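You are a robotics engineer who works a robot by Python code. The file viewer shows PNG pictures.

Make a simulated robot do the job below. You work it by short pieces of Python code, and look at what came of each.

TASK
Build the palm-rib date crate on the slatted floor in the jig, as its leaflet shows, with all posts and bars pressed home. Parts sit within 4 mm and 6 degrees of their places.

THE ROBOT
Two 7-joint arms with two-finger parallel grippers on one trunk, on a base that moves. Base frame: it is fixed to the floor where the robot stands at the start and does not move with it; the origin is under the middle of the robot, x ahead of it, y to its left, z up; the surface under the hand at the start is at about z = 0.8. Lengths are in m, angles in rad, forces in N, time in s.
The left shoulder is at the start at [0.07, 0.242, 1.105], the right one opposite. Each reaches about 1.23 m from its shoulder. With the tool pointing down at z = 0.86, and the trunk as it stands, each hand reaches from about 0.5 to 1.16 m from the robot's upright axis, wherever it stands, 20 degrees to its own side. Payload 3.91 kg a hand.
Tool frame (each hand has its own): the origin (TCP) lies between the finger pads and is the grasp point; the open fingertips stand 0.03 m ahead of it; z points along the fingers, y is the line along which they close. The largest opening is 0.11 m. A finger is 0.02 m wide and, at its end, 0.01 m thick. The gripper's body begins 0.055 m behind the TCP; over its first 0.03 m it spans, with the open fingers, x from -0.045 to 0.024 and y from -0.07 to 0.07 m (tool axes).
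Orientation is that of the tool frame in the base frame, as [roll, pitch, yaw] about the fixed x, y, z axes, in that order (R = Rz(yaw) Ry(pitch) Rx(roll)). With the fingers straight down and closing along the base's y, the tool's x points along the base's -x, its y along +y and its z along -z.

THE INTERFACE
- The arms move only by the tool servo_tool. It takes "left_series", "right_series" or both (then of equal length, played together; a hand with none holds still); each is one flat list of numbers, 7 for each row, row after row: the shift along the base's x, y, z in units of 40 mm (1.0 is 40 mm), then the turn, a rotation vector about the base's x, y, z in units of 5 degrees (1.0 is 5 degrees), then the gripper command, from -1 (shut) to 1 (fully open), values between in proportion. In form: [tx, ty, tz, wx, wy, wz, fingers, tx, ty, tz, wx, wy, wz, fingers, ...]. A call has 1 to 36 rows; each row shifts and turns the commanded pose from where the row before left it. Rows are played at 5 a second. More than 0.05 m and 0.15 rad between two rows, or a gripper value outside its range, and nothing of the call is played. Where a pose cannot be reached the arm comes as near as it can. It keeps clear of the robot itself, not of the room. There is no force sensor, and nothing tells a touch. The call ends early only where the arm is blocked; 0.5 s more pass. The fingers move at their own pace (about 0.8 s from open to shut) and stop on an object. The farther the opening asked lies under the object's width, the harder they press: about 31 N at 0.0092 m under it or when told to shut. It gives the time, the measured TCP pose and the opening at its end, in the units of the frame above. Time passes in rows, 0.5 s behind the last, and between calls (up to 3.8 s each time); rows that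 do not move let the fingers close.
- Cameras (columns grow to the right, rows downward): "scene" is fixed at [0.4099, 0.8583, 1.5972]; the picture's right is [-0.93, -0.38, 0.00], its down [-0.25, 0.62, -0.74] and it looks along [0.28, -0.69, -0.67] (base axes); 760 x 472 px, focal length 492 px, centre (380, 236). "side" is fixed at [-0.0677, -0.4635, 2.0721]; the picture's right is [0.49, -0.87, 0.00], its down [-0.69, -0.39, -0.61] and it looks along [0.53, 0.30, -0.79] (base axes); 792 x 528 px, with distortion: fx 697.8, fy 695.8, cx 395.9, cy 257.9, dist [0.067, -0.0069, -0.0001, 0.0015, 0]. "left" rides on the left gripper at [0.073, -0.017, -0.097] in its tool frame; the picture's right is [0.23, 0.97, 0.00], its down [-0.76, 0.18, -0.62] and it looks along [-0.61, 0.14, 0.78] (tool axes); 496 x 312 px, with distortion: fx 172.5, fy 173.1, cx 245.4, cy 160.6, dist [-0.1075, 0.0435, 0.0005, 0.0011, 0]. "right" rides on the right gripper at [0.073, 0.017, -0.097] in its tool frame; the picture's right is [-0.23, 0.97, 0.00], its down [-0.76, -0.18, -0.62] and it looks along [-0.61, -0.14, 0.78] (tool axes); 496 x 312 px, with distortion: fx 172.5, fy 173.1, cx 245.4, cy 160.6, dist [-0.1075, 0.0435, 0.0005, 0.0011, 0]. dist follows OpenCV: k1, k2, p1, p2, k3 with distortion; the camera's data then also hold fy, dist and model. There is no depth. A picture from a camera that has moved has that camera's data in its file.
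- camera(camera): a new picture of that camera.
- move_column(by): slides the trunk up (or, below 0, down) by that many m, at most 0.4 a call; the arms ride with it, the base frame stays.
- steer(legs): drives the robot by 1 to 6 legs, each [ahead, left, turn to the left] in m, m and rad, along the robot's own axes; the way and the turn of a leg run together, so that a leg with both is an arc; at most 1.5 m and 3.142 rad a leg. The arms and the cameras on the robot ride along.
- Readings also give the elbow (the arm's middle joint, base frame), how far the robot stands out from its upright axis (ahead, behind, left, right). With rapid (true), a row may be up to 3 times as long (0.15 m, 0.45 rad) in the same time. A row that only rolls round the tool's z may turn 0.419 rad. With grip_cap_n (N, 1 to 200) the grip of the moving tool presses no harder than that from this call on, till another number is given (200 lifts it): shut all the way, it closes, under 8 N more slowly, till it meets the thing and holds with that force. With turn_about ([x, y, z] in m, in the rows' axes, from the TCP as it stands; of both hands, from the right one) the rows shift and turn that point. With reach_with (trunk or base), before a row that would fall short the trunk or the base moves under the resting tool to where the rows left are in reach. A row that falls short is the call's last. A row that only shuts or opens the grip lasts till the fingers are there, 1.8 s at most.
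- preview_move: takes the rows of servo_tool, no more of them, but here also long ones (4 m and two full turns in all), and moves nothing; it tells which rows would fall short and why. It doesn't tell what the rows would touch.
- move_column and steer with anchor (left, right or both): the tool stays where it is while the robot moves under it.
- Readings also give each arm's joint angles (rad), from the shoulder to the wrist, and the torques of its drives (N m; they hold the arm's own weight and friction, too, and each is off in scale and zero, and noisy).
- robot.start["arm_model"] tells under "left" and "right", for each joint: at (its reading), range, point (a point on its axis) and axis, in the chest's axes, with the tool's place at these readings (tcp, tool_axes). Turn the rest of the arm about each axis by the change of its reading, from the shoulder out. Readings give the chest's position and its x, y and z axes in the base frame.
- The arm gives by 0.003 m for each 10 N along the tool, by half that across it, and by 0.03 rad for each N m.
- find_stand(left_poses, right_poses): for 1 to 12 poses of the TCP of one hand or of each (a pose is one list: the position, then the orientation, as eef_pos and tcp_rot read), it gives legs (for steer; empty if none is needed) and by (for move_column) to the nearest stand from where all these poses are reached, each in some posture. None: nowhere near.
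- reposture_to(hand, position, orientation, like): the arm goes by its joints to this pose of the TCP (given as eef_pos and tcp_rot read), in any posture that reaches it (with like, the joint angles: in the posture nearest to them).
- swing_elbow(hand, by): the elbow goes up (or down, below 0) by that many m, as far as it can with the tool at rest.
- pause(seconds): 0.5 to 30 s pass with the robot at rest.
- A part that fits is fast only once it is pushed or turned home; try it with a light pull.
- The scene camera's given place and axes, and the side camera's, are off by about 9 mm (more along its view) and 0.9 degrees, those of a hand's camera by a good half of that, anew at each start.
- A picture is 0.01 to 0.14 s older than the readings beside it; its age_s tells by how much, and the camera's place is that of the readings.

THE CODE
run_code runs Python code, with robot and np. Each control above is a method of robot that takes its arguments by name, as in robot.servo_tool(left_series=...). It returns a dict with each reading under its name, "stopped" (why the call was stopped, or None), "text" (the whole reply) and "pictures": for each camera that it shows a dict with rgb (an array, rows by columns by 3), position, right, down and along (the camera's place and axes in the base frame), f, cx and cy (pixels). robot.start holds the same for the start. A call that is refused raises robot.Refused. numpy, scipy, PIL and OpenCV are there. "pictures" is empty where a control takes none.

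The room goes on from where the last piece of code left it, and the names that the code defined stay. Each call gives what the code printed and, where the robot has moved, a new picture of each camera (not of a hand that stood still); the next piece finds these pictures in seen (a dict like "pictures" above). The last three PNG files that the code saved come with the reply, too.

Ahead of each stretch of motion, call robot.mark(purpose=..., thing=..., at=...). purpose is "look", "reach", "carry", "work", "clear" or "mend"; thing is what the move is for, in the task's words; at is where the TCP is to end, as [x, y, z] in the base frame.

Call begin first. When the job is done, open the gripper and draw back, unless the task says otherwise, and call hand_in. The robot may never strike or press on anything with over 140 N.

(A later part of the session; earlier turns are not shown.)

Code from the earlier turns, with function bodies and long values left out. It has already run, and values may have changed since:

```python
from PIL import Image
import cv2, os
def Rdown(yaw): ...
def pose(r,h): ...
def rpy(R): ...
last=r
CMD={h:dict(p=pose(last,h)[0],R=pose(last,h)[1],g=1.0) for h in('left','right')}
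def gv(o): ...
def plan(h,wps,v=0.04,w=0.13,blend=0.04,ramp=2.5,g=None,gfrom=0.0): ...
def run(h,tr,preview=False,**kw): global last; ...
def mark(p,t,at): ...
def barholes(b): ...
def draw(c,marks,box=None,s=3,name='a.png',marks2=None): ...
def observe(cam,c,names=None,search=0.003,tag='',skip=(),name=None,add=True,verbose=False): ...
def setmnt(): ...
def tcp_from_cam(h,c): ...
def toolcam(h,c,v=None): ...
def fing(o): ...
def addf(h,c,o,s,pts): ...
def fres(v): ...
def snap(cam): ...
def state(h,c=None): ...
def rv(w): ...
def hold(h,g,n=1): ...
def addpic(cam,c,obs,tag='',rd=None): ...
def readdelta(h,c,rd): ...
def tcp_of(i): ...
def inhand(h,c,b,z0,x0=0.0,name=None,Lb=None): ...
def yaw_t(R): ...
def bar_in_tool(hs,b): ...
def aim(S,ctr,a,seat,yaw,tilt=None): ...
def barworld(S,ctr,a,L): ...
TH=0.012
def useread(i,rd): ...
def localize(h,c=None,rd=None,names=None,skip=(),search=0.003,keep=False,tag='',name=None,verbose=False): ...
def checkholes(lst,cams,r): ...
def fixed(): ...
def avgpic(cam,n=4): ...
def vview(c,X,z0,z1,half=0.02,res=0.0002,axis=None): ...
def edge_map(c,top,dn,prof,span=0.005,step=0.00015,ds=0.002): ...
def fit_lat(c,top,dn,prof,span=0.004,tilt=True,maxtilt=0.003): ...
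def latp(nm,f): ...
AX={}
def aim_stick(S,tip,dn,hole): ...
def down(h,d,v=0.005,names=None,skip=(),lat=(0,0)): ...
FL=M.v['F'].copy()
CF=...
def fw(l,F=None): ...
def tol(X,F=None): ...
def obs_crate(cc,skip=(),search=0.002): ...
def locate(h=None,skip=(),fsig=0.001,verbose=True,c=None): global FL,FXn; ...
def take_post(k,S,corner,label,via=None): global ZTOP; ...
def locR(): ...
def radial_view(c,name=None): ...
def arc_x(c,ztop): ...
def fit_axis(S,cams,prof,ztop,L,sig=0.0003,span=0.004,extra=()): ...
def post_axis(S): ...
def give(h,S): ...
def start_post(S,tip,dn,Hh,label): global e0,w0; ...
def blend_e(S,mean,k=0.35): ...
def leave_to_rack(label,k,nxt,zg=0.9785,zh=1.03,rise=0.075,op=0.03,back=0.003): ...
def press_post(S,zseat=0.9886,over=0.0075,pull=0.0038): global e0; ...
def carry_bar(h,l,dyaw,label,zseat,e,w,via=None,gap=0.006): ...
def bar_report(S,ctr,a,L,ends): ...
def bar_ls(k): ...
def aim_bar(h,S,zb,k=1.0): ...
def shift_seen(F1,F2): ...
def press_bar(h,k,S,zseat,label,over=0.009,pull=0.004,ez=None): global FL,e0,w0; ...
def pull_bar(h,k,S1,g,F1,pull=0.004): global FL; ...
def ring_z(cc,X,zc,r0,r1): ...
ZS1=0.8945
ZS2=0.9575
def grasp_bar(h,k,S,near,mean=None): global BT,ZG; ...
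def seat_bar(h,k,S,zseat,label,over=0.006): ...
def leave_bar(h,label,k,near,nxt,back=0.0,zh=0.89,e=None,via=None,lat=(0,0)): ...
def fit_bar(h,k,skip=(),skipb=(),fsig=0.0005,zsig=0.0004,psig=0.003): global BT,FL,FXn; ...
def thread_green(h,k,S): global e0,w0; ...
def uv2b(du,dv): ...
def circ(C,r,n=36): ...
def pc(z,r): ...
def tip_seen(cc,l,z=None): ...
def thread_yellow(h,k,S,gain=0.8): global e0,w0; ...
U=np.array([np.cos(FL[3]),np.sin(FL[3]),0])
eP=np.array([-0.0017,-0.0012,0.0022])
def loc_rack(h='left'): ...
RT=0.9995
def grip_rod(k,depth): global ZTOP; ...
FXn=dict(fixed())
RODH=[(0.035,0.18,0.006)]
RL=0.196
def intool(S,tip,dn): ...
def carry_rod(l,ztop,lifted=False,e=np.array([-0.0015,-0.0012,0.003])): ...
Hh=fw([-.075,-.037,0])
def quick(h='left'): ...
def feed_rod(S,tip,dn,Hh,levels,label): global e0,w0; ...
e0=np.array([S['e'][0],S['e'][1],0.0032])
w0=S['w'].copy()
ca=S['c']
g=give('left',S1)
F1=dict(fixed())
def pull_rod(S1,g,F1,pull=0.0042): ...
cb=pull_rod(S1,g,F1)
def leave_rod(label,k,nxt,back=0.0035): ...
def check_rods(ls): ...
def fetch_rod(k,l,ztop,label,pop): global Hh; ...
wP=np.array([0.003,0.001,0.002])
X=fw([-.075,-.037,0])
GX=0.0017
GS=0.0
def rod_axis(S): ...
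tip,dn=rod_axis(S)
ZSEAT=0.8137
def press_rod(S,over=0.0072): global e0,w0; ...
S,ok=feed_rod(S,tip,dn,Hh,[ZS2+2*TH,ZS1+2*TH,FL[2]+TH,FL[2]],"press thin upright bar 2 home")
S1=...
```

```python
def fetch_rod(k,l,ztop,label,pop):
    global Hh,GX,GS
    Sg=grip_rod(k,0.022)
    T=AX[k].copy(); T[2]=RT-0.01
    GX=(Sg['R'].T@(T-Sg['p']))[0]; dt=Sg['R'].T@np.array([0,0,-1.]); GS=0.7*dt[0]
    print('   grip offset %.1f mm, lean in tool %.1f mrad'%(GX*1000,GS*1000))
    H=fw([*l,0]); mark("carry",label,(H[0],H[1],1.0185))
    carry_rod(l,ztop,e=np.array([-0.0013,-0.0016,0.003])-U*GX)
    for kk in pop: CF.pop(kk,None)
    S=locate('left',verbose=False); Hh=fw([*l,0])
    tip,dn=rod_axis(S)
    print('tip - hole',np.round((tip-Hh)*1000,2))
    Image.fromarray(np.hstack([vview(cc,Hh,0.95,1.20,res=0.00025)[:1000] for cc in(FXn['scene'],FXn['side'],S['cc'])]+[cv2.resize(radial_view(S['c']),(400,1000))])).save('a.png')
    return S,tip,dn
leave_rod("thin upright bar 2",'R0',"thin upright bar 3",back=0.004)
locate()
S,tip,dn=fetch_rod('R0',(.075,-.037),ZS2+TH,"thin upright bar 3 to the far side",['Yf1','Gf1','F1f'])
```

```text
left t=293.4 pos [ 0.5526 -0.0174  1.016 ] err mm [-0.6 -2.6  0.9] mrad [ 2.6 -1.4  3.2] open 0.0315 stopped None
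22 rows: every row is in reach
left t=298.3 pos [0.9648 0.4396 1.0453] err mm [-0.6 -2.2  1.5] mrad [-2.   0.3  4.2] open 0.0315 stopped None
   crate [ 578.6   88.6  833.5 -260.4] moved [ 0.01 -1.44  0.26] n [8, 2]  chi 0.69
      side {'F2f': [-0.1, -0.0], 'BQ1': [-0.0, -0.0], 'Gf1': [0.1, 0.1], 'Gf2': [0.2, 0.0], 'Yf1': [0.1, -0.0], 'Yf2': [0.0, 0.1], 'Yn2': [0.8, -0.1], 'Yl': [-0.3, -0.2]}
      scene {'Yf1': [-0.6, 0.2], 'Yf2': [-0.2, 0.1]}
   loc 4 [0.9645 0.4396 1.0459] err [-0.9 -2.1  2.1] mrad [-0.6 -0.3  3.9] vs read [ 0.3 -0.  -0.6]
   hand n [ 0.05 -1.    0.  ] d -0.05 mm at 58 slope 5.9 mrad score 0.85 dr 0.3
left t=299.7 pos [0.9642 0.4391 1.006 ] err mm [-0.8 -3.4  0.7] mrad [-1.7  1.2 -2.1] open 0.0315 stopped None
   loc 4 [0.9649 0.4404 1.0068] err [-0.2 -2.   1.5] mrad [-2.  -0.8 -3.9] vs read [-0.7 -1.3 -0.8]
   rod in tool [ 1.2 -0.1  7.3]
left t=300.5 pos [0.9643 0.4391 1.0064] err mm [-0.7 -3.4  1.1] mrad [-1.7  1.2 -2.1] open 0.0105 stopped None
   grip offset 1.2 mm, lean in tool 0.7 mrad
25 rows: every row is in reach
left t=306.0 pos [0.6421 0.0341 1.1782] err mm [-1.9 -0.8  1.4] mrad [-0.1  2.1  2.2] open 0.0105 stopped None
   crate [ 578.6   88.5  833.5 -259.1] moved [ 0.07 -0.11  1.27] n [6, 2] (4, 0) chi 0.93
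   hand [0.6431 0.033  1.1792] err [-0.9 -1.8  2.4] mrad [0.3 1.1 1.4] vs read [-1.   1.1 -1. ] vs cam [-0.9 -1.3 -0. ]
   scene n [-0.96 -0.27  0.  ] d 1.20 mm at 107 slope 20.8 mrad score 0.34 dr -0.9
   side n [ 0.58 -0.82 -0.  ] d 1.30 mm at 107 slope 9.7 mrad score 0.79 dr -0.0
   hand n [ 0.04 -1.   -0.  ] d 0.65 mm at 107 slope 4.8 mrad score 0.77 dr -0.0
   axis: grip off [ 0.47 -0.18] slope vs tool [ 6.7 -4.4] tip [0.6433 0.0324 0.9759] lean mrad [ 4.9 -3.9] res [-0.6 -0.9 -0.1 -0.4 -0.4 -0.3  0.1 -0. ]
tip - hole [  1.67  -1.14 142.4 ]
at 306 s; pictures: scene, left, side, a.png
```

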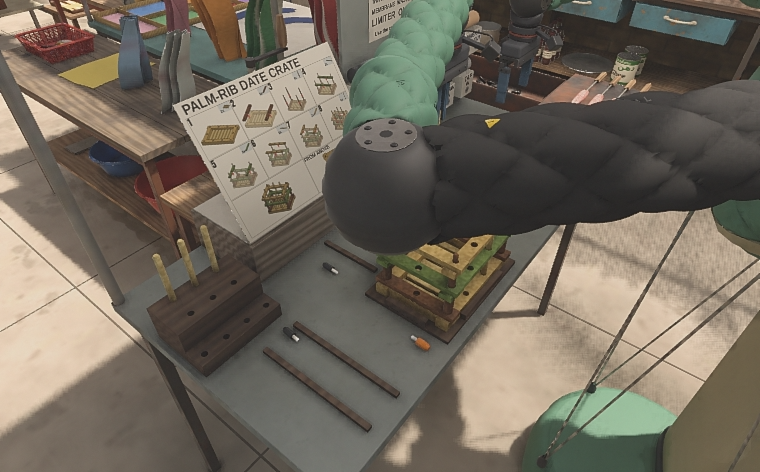

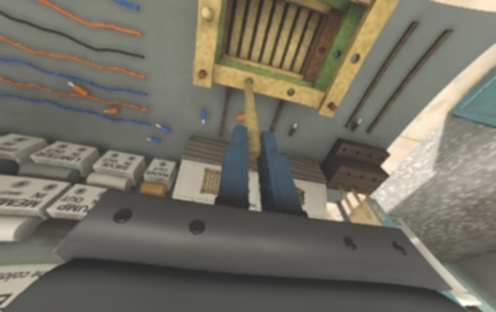

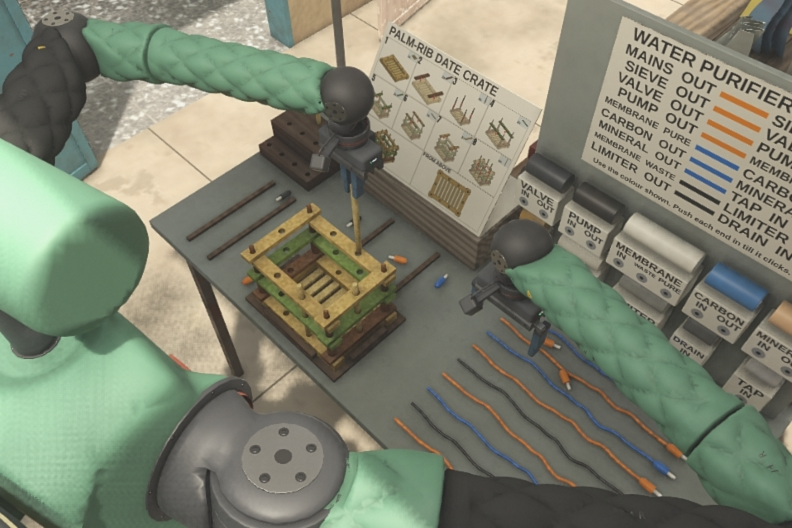

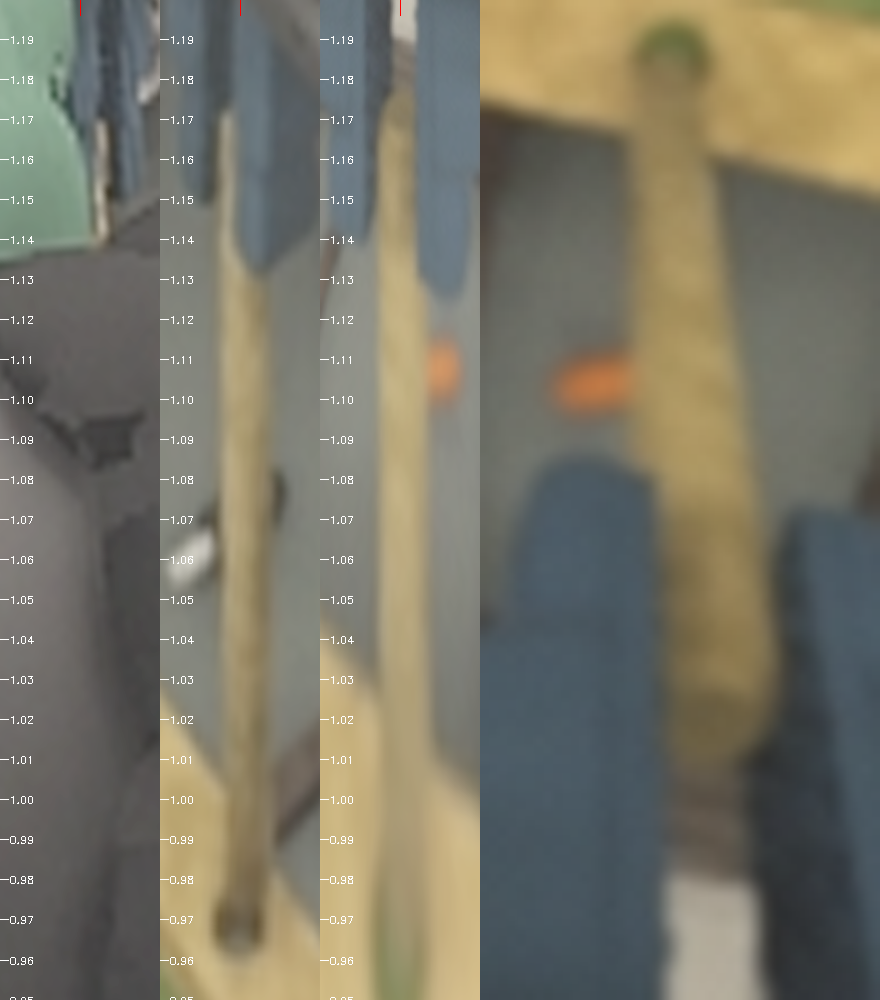

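```python
S,ok=feed_rod(S,tip,dn,Hh,[ZS2+TH,ZS1+TH,FL[2]],"press thin upright bar 3 home")
if ok: S1=press_rod(S)
```

```text
left t=307.9 pos [0.6423 0.0337 1.1661] err mm [-1.1 -1.3  3. ] mrad [3.9 2.4 4.2] open 0.0105 stopped None
   loc 4 [0.6426 0.0325 1.1662] err [-0.8 -2.5  3.1] mrad [3.2 2.  1.4] tip z 0.9629
   give [ 0.2 -0.9  0.4] [ 2.9  0.9 -0. ] tq [47.08, 2.25, 19.22, 6.94, 0.33, -0.36, 0.35]
left t=309.7 pos [0.6427 0.0334 1.1016] err mm [-0.7 -1.6  1.5] mrad [3.2 3.6 3.2] open 0.0105 stopped None
   loc 4 [0.642  0.0341 1.1027] err [-1.5 -0.9  2.6] mrad [4.9 3.4 1.3] tip z 0.8994
   give [-0.4  0.7 -0.1] [ 4.6  2.3 -0.1] tq [46.18, 2.48, 19.11, 7.48, 0.05, -0.28, 0.46]
left t=311.8 pos [0.644  0.0333 1.031 ] err mm [ 0.6 -1.7  3.9] mrad [4.1 3.3 4.2] open 0.0105 stopped None
   loc 4 [0.6433 0.0338 1.03  ] err [-0.1 -1.3  2.8] mrad [5.4 3.2 2.4] tip z 0.8267
   give [0.9 0.4 0.1] [5.1 2.1 1. ] tq [45.99, 2.57, 19.37, 9.1, 0.35, -0.36, 0.45]
left t=313.1 pos [0.6425 0.0341 1.0175] err mm [-0.9 -0.9 10.8] mrad [2.2 3.9 3.2] open 0.0106 stopped None
   loc 3 [0.6423 0.0333 1.0178] err [-1.1 -1.7 11.1] mrad [2.2 3.2 1.1] tip z 0.8145
   give [-1.  -0.4  8. ] [-3.2 -0.1 -1.3] tq [32.72, 4.0, 8.25, 5.67, -0.31, -0.05, 0.36]
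left t=314.4 pos [0.6417 0.0323 1.0174] err mm [-1.7 -2.7 -1.5] mrad [ 0.6 -1.9  4.2] open 0.0105 stopped None
   crate shift seen side {'F2f': [0.8, 0.1], 'BQ1': [0.7, -0.2], 'Gf2': [0.7, 0.4], 'Yn2': [-0.1, -0.2], 'Yl': [0.0, 0.2]}
   crate shift seen scene {}
   crate 3D shift {}
   hand rose about 0.4 mm; tq [49.02, 4.04, 21.57, 10.24, 0.07, -0.46, 0.56]
at 314 s; pictures: scene, left, side, b.png
```

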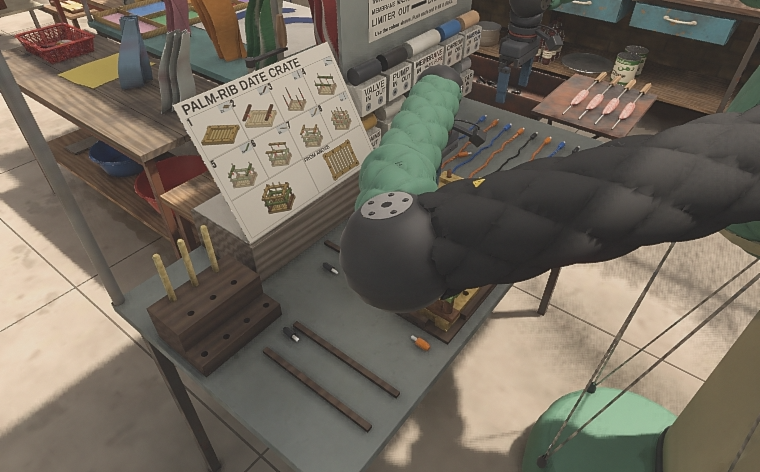

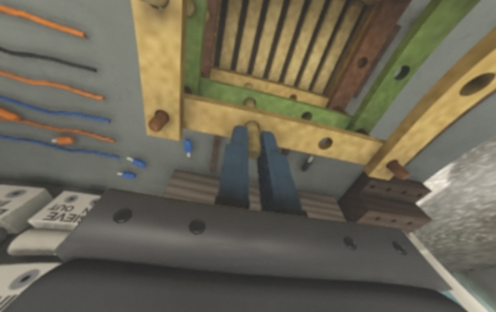

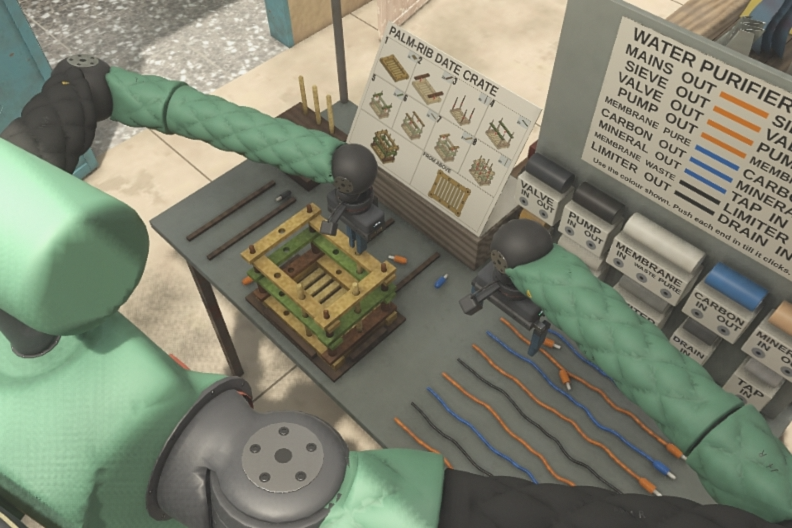

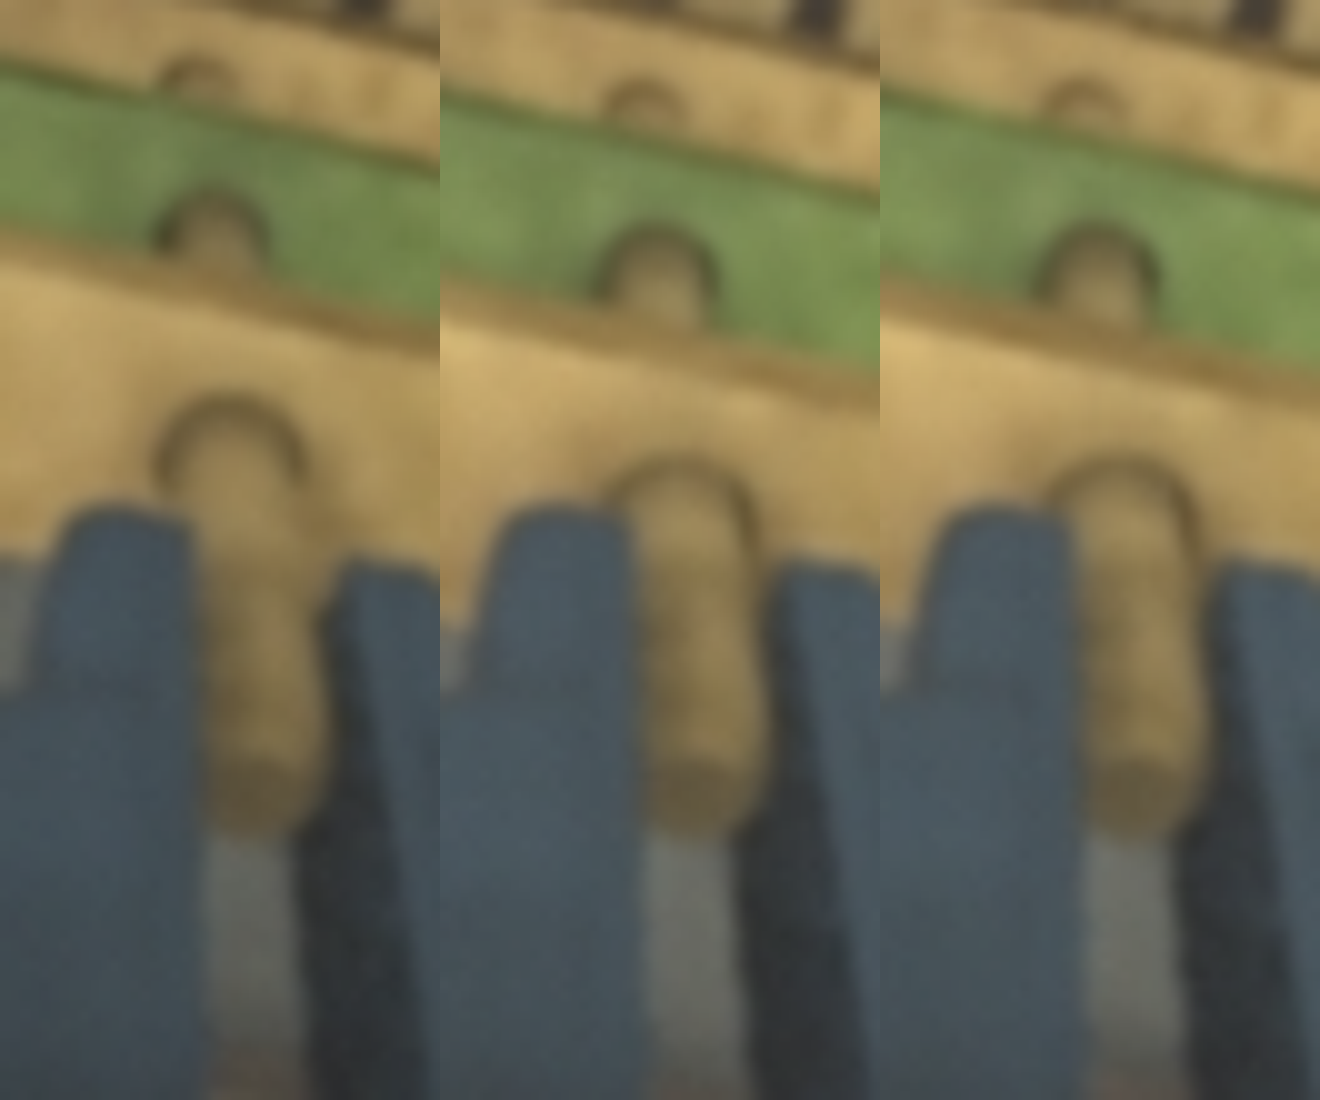

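```python
CF['Yn2']=(CF['Yn2'][0]+[0.0005,0,0],0.0139,0.0005)
leave_rod("thin upright bar 3",'R5',"thin upright bar 4",back=0.0035)
locate()
S,tip,dn=fetch_rod('R5',(-.075,.037),ZS2+TH,"thin upright bar 4 to the near side",['Yn2','Gn2','F2n'])
```

```text
left t=315.2 pos [0.6413 0.0326 1.017 ] err mm [-2.1 -2.4  1.6] mrad [-4.3  3.5  3.2] open 0.0312 stopped None
18 rows: every row is in reach
left t=319.3 pos [0.9918 0.3294 1.0475] err mm [-0.7 -1.4  3.7] mrad [1.2 0.5 6.2] open 0.0312 stopped None
   crate [ 579.6   87.9  833.5 -259.7] moved [ 0.93 -0.62 -0.61] n [6, 1]  chi 0.71
      side {'F2f': [-0.0, -0.0], 'BQ1': [0.1, -0.4], 'Gf2': [-0.2, 0.4], 'Yf2': [0.2, -0.0], 'Yn2': [0.3, 0.2], 'Yl': [0.3, -0.1]}
      scene {'BQ1': [-0.1, 0.1]}
   loc 2 [0.9918 0.3297 1.0478] err [-0.8 -1.1  4. ] mrad [0.7 0.4 5. ] vs read [ 0.  -0.3 -0.3]
   hand n [ 0.04 -1.    0.  ] d 0.30 mm at 58 slope 3.9 mrad score 0.86 dr 0.3
left t=320.7 pos [0.9921 0.3297 1.0088] err mm [ 0.  -1.1  4.4] mrad [-0.8  1.7 -1.3] open 0.0312 stopped None
   loc 2 [0.992  0.3293 1.0089] err [-0.1 -1.5  4.4] mrad [-1.4  2.5 -1.6] vs read [ 0.1  0.4 -0.1]
   rod in tool [ 1.1 -0.1  9.4]
left t=321.5 pos [0.9913 0.3285 1.0063] err mm [-0.8 -2.3  1.9] mrad [ 0.9  3.3 -3.3] open 0.0106 stopped None
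   grip offset 1.1 mm, lean in tool -1.2 mrad
24 rows: every row is in reach
left t=326.6 pos [0.5184 0.1439 1.1812] err mm [-0.6 -0.3  2.3] mrad [-0.5  4.3  4.2] open 0.0106 stopped None
   crate [ 579.6   87.9  833.5 -259.7] moved [-0.01  0.01  0.09] n [5, 0] (0, 0) chi 0.74
   hand [0.5182 0.144  1.1819] err [-0.8 -0.2  3. ] mrad [-0.2  4.   3.1] vs read [ 0.2 -0.1 -0.7] vs cam [-0.2  0.1  0.7]
   scene n [-0.99 -0.15  0.  ] d -4.00 mm at 107 slope -20.8 mrad score 0.25 dr -0.9
   side n [ 0.72 -0.69 -0.  ] d 0.55 mm at 107 slope 1.4 mrad score 0.77 dr -0.0
   hand n [ 0.05 -1.    0.  ] d 0.85 mm at 107 slope 12.9 mrad score 0.47 dr 0.6
   axis: grip off [ 0.27 -0.11] slope vs tool [ 1.9 -1.2] tip [0.5171 0.1439 0.9765] lean mrad [-1.  -1.7] res [-0.4 -0.3 -0.1 -0.1 -0.2  0.1]
tip - hole [  0.54   0.96 143.02]
at 327 s; pictures: scene, left, side, a.png
```

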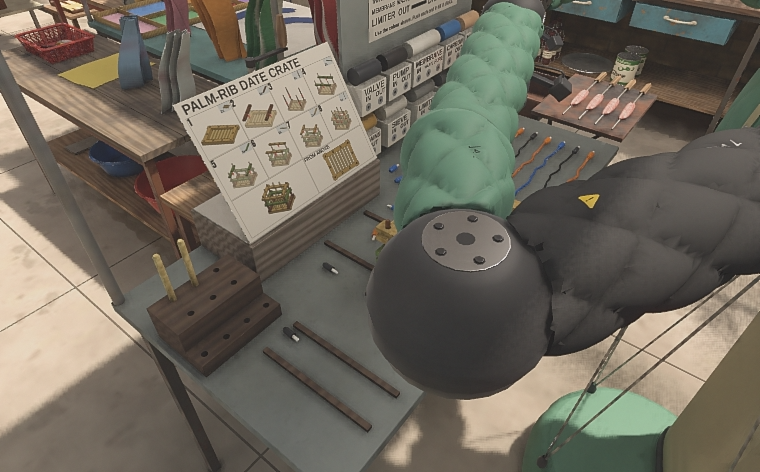

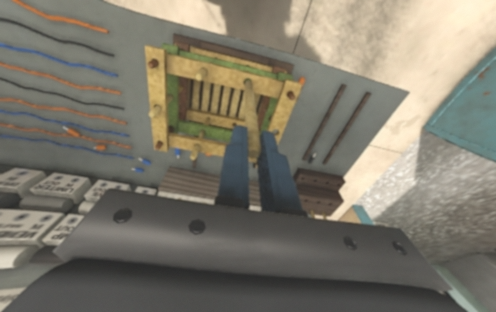

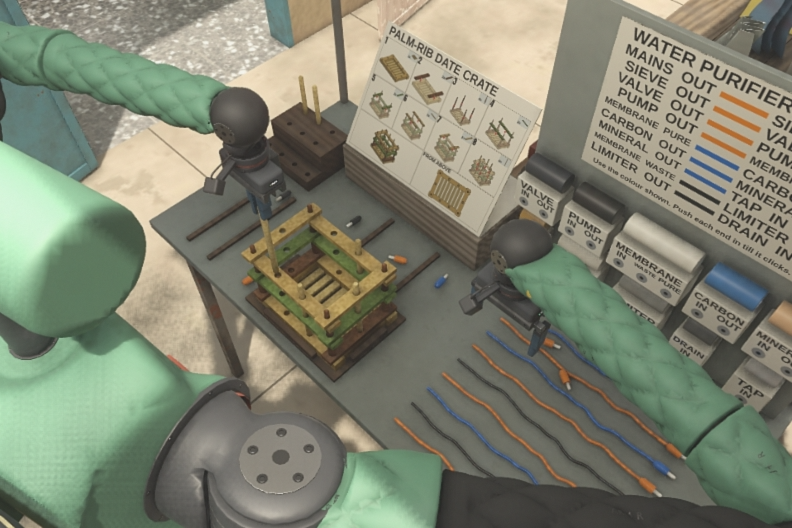

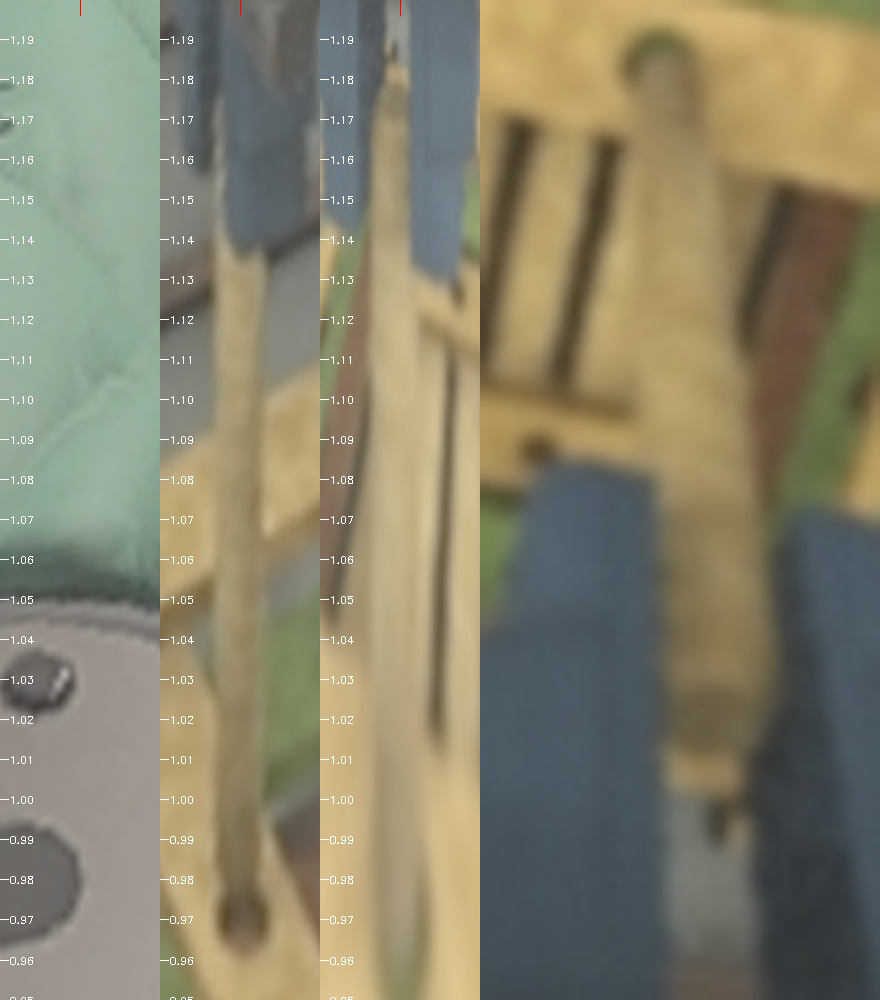

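```python
import inspect
S,ok=feed_rod(S,tip,dn,Hh,[ZS2+TH,ZS1+TH,FL[2]],"press thin upright bar 4 home")
print(ok)
if ok: S1=press_rod(S)
```

```text
left t=328.2 pos [0.5176 0.142  1.1679] err mm [-0.8 -1.4  3.1] mrad [-0.6  2.8  4.2] open 0.0106 stopped None
   loc 0 [0.5177 0.1417 1.1682] err [-0.8 -1.7  3.3] mrad [-0.9  4.4  2.8] tip z 0.9628
   give [ 0.2 -1.   0.3] [-0.7  0.3 -0.3] tq [37.21, 3.24, 16.86, 6.11, 0.24, -0.32, 0.46]
left t=330.0 pos [0.5162 0.1429 1.1036] err mm [-2.2 -0.5  1.8] mrad [-2.2  5.3  4.2] open 0.0106 stopped None
   loc 0 [0.5166 0.1427 1.1049] err [-1.8 -0.7  3. ] mrad [-1.8  5.7  2.8] tip z 0.8995
   give [-0.8 -0.  -0. ] [-1.6  1.7 -0.3] tq [36.0, 5.02, 16.49, 8.56, 0.13, -0.27, 0.52]
left t=332.1 pos [0.517  0.1423 1.0314] err mm [-1.4 -1.1  2.5] mrad [1.7 0.1 2.2] open 0.0106 stopped None
   loc 0 [0.5166 0.1422 1.0321] err [-1.9 -1.2  3.2] mrad [1.7 0.3 2.2] tip z 0.8267
   give [-0.8 -0.6  0.2] [ 1.9 -3.7 -1. ] tq [36.31, 5.6, 16.1, 9.9, 0.03, -0.31, 0.49]
True
left t=333.4 pos [0.5151 0.1432 1.0179] err mm [-3.3 -0.2  9.1] mrad [2.3 2.  2.2] open 0.0106 stopped None
   loc 0 [0.5161 0.1428 1.0179] err [-2.4 -0.6  9.1] mrad [1.7 1.4 2.3] tip z 0.8125
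   give [-0.5  0.6  6. ] [-0.   1.1  0.1] tq [28.15, 4.91, 9.24, 6.69, -0.16, 0.21, 0.34]
left t=334.5 pos [0.5178 0.1426 1.0179] err mm [-0.6 -0.8 -1.1] mrad [0.8 4.5 3.2] open 0.0106 stopped None
   crate shift seen side {'F2f': [0.0, 0.2], 'BQ1': [-0.1, 0.7], 'Gf2': [0.4, 0.1], 'Yf2': [1.0, -0.0]}
   crate shift seen scene {'Yf2': [0.9, -0.1]}
   crate 3D shift {'Yf2': [0.9, -0.0, 0.1]}
   hand rose about 1.0 mm; tq [38.98, 5.74, 18.42, 11.71, 0.21, -0.52, 0.48]
at 335 s; pictures: scene, left, side, b.png
```

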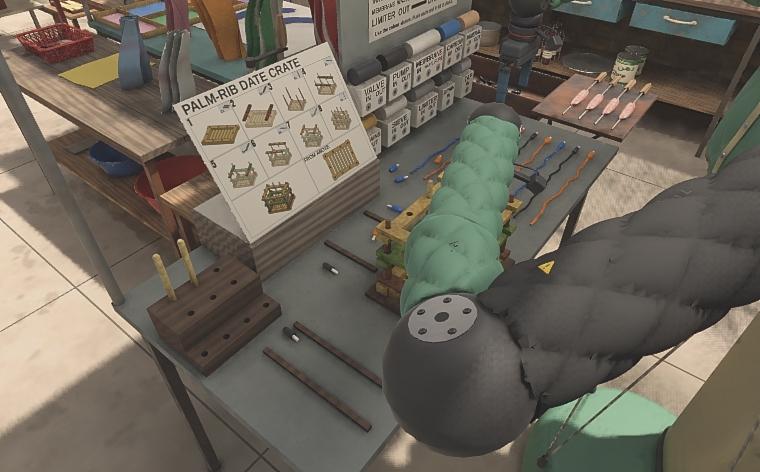

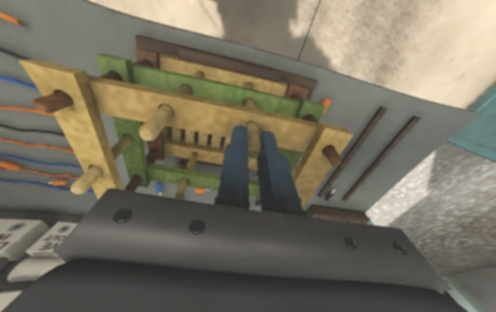

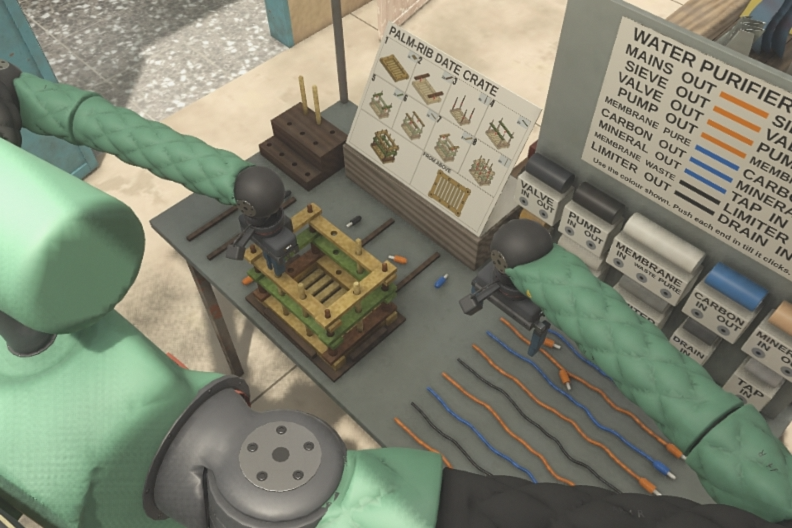

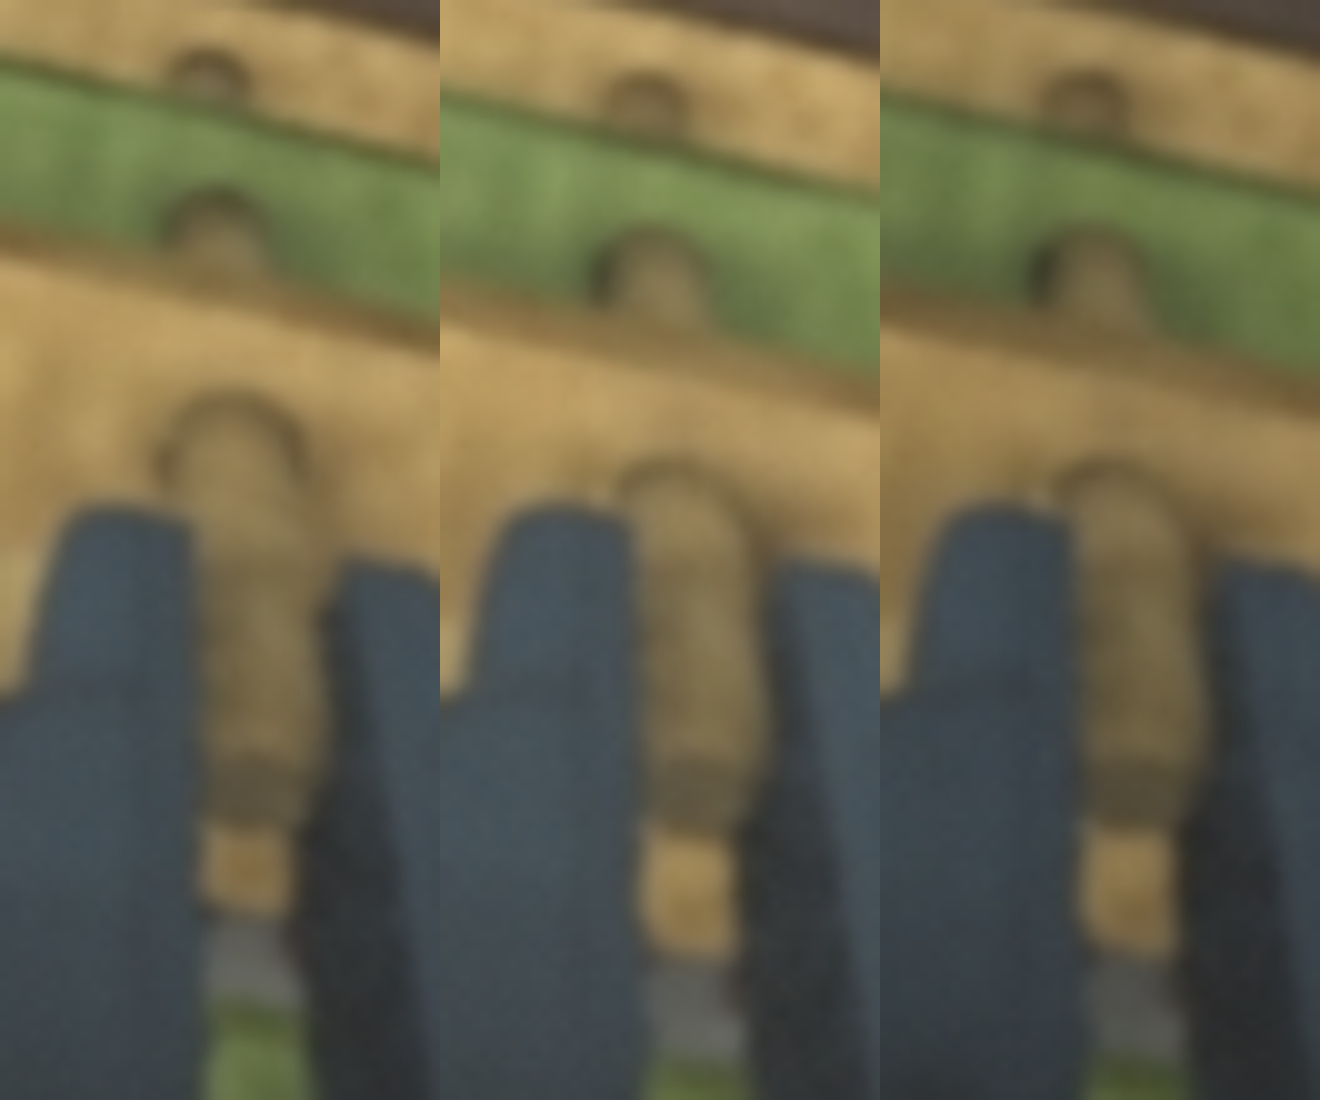

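```python
leave_rod("thin upright bar 4",'R4',"thin upright bar 5",back=0.0038)
locate()
S,tip,dn=fetch_rod('R4',(.075,.037),ZS2+TH,"thin upright bar 5 to the far side",['Yf2','Gf2','F2f'])
```

```text
left t=335.5 pos [0.5169 0.1433 1.0185] err mm [-1.5 -0.1  3.3] mrad [4.3 5.6 4.2] open 0.0313 stopped None
20 rows: every row is in reach
left t=340.0 pos [1.0056 0.3778 1.0461] err mm [-0.1 -1.   2.3] mrad [1.5 1.4 3.2] open 0.0313 stopped None
   crate [ 578.7   87.8  833.5 -254.1] moved [-0.83 -0.13  5.51] n [6, 1]  chi 0.96
      side {'F2f': [-0.0, -0.1], 'BQ1': [-0.0, -0.1], 'Gf2': [-0.2, 0.5], 'Gl': [0.1, -0.9], 'Yf2': [0.2, 0.1], 'Yl': [0.4, -0.3]}
      scene {'BQ1': [-0.3, 0.4]}
   loc 1 [1.0052 0.3773 1.0462] err [-0.5 -1.5  2.4] mrad [1.7 1.7 2.8] vs read [ 0.4  0.5 -0.1]
   hand n [ 0.04 -1.    0.  ] d 0.00 mm at 58 slope 3.9 mrad score 0.84 dr -0.0
left t=341.4 pos [1.004  0.3769 1.0065] err mm [-1.1 -2.3  1.3] mrad [1.8 1.1 3.2] open 0.0313 stopped None
   loc 1 [1.0042 0.3772 1.0073] err [-0.9 -2.   2. ] mrad [0.7 2.2 4.4] vs read [-0.2 -0.3 -0.8]
   rod in tool [0.3 0.5 7.8]
left t=341.9 pos [1.0049 0.3771 1.0067] err mm [-0.2 -2.1  1.5] mrad [2.  2.  4.2] open 0.0106 stopped None
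   grip offset 0.3 mm, lean in tool -0.6 mrad
23 rows: every row is in reach
left t=347.0 pos [0.6599 0.1061 1.179 ] err mm [-2.3 -0.2  1.7] mrad [-1.3  1.4  2.2] open 0.0105 stopped None
   crate [ 578.7   87.6  833.5 -254.1] moved [-0.05 -0.18  0.02] n [2, 0] (1, 0) chi 0.61
   hand [0.6611 0.1057 1.1797] err [-1.1 -0.5  2.4] mrad [-0.3  0.2  1. ] vs read [-1.2  0.4 -0.7] vs cam [-0.6 -0.3  0.4]
   scene n [-0.95 -0.31 -0.  ] d 0.10 mm at 107 slope -1.4 mrad score 0.23 dr 0.6
   side n [ 0.62 -0.78  0.  ] d 0.20 mm at 107 slope -5.6 mrad score 0.84 dr -0.0
   hand n [ 0.04 -1.    0.  ] d -0.20 mm at 107 slope -1.6 mrad score 0.80 dr -0.0
   axis: grip off [ 0.35 -0.07] slope vs tool [0.2 2.1] tip [0.6613 0.106  0.9759] lean mrad [0.5 1.6] res [-0.4  0.   0.1  0.3 -0.3  0.6  0.2 -0.1]
tip - hole [  0.69   1.46 142.4 ]
at 347 s; pictures: scene, left, side, a.png
```

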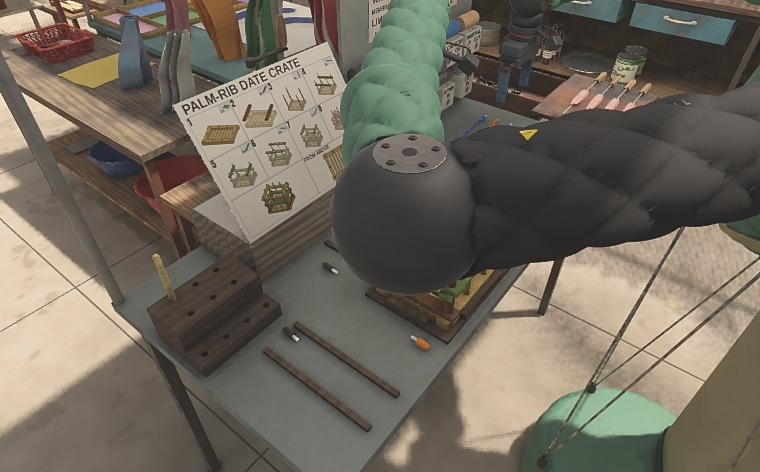

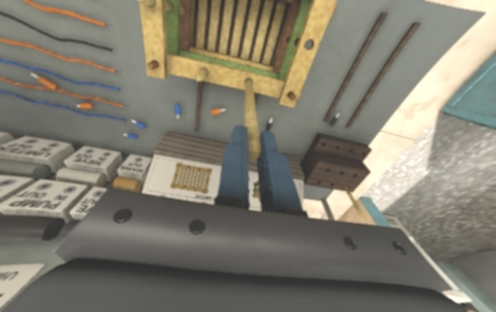

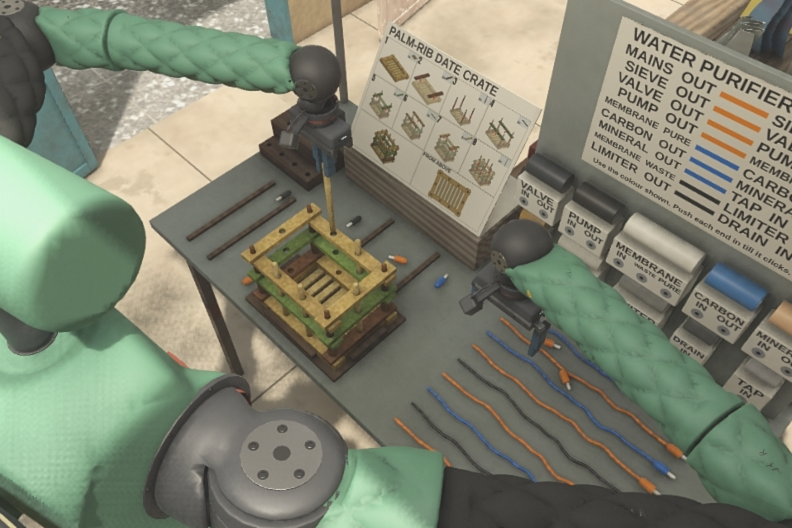

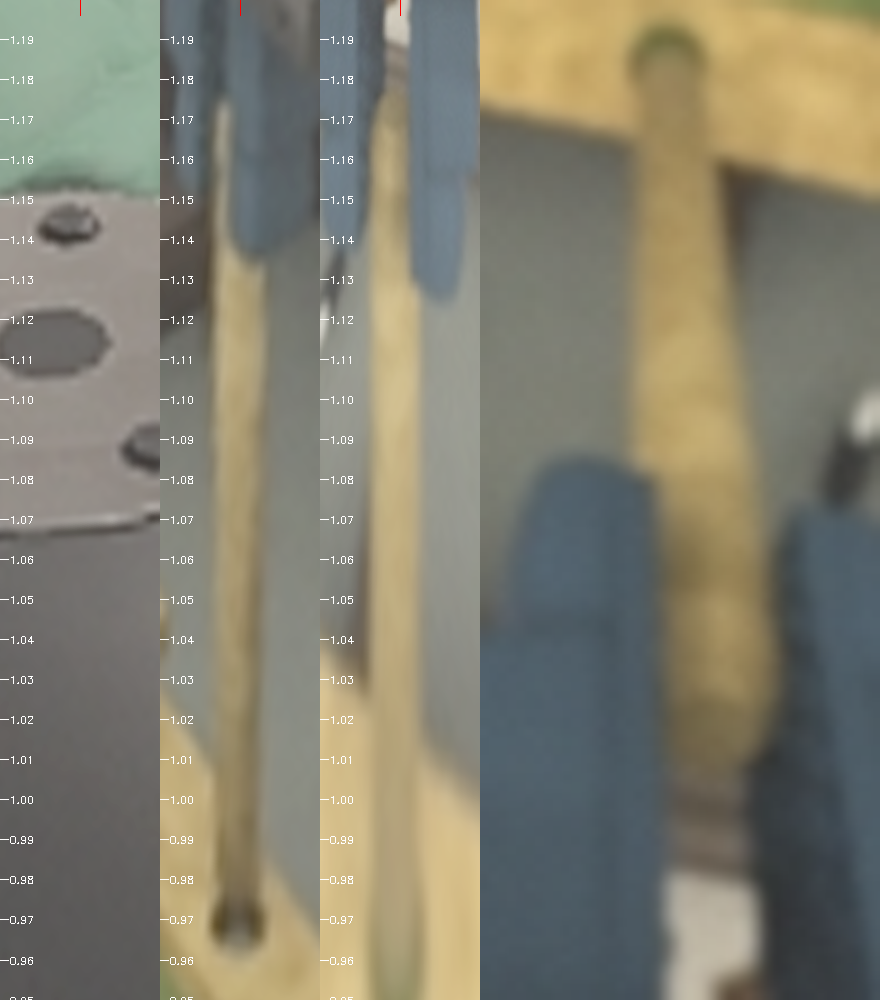

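```python
Hh=Hh+np.array([0.0002,0.0007,0])
S,ok=feed_rod(S,tip,dn,Hh,[ZS2+TH,ZS1+TH,FL[2]],"press thin upright bar 5 home")
print(ok)
if ok: S1=press_rod(S)
```

```text
left t=348.2 pos [0.6608 0.1066 1.165 ] err mm [-1.1  0.4  1.4] mrad [0.3 0.9 2.2] open 0.0105 stopped None
   loc 1 [0.661  0.1063 1.1655] err [-0.9  0.2  1.9] mrad [1.4 0.4 0.7] tip z 0.9617
   give [ 0.3  1.  -0.8] [ 1.7  0.2 -0.3] tq [45.38, 2.01, 18.84, 5.57, 0.2, -0.25, 0.4]
left t=350.0 pos [0.6599 0.1054 1.1025] err mm [-2.  -0.8  1.9] mrad [0.3 0.9 2.2] open 0.0105 stopped None
   loc 3 [0.6611 0.1053 1.1033] err [-0.8 -0.8  2.8] mrad [2.  0.3 1.7] tip z 0.8996
   give [0.4 0.  0.1] [2.3 0.1 0.7] tq [45.45, 2.9, 18.5, 7.7, 0.1, -0.2, 0.41]
left t=351.9 pos [0.6608 0.1047 1.0292] err mm [-1.1 -1.5  1.6] mrad [ 0.  -0.1  2.2] open 0.0105 stopped None
   loc 3 [0.6608 0.1057 1.0302] err [-1.1 -0.5  2.6] mrad [ 0.8 -0.9  1.9] tip z 0.8264
   give [ 0.1  0.4 -0.1] [ 1.1 -1.1  1. ] tq [45.14, 3.68, 18.44, 8.1, 0.38, -0.55, 0.42]
True
left t=353.3 pos [0.6615 0.105  1.0163] err mm [-0.4 -1.2  9.1] mrad [ 0.  -0.1  2.2] open 0.0105 stopped None
   loc 3 [0.6611 0.1051 1.0168] err [-0.8 -1.   9.6] mrad [ 0.3 -1.7  1.5] tip z 0.8130
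   give [ 0.4 -0.5  6.5] [-0.4 -0.8 -0.4] tq [32.97, 3.63, 10.01, 6.5, 0.13, -0.22, 0.46]
left t=354.5 pos [0.6598 0.1059 1.0186] err mm [-2.1 -0.3  0.7] mrad [-0.3 -5.2  1.2] open 0.0105 stopped None
   crate shift seen side {'BQ1': [0.9, 0.0], 'Yl': [-0.2, 0.4]}
   crate shift seen scene {}
   crate 3D shift {}
   hand rose about 2.3 mm; tq [47.34, 3.79, 21.32, 9.38, 0.35, -0.31, 0.56]
at 354 s; pictures: scene, left, side, b.png
```

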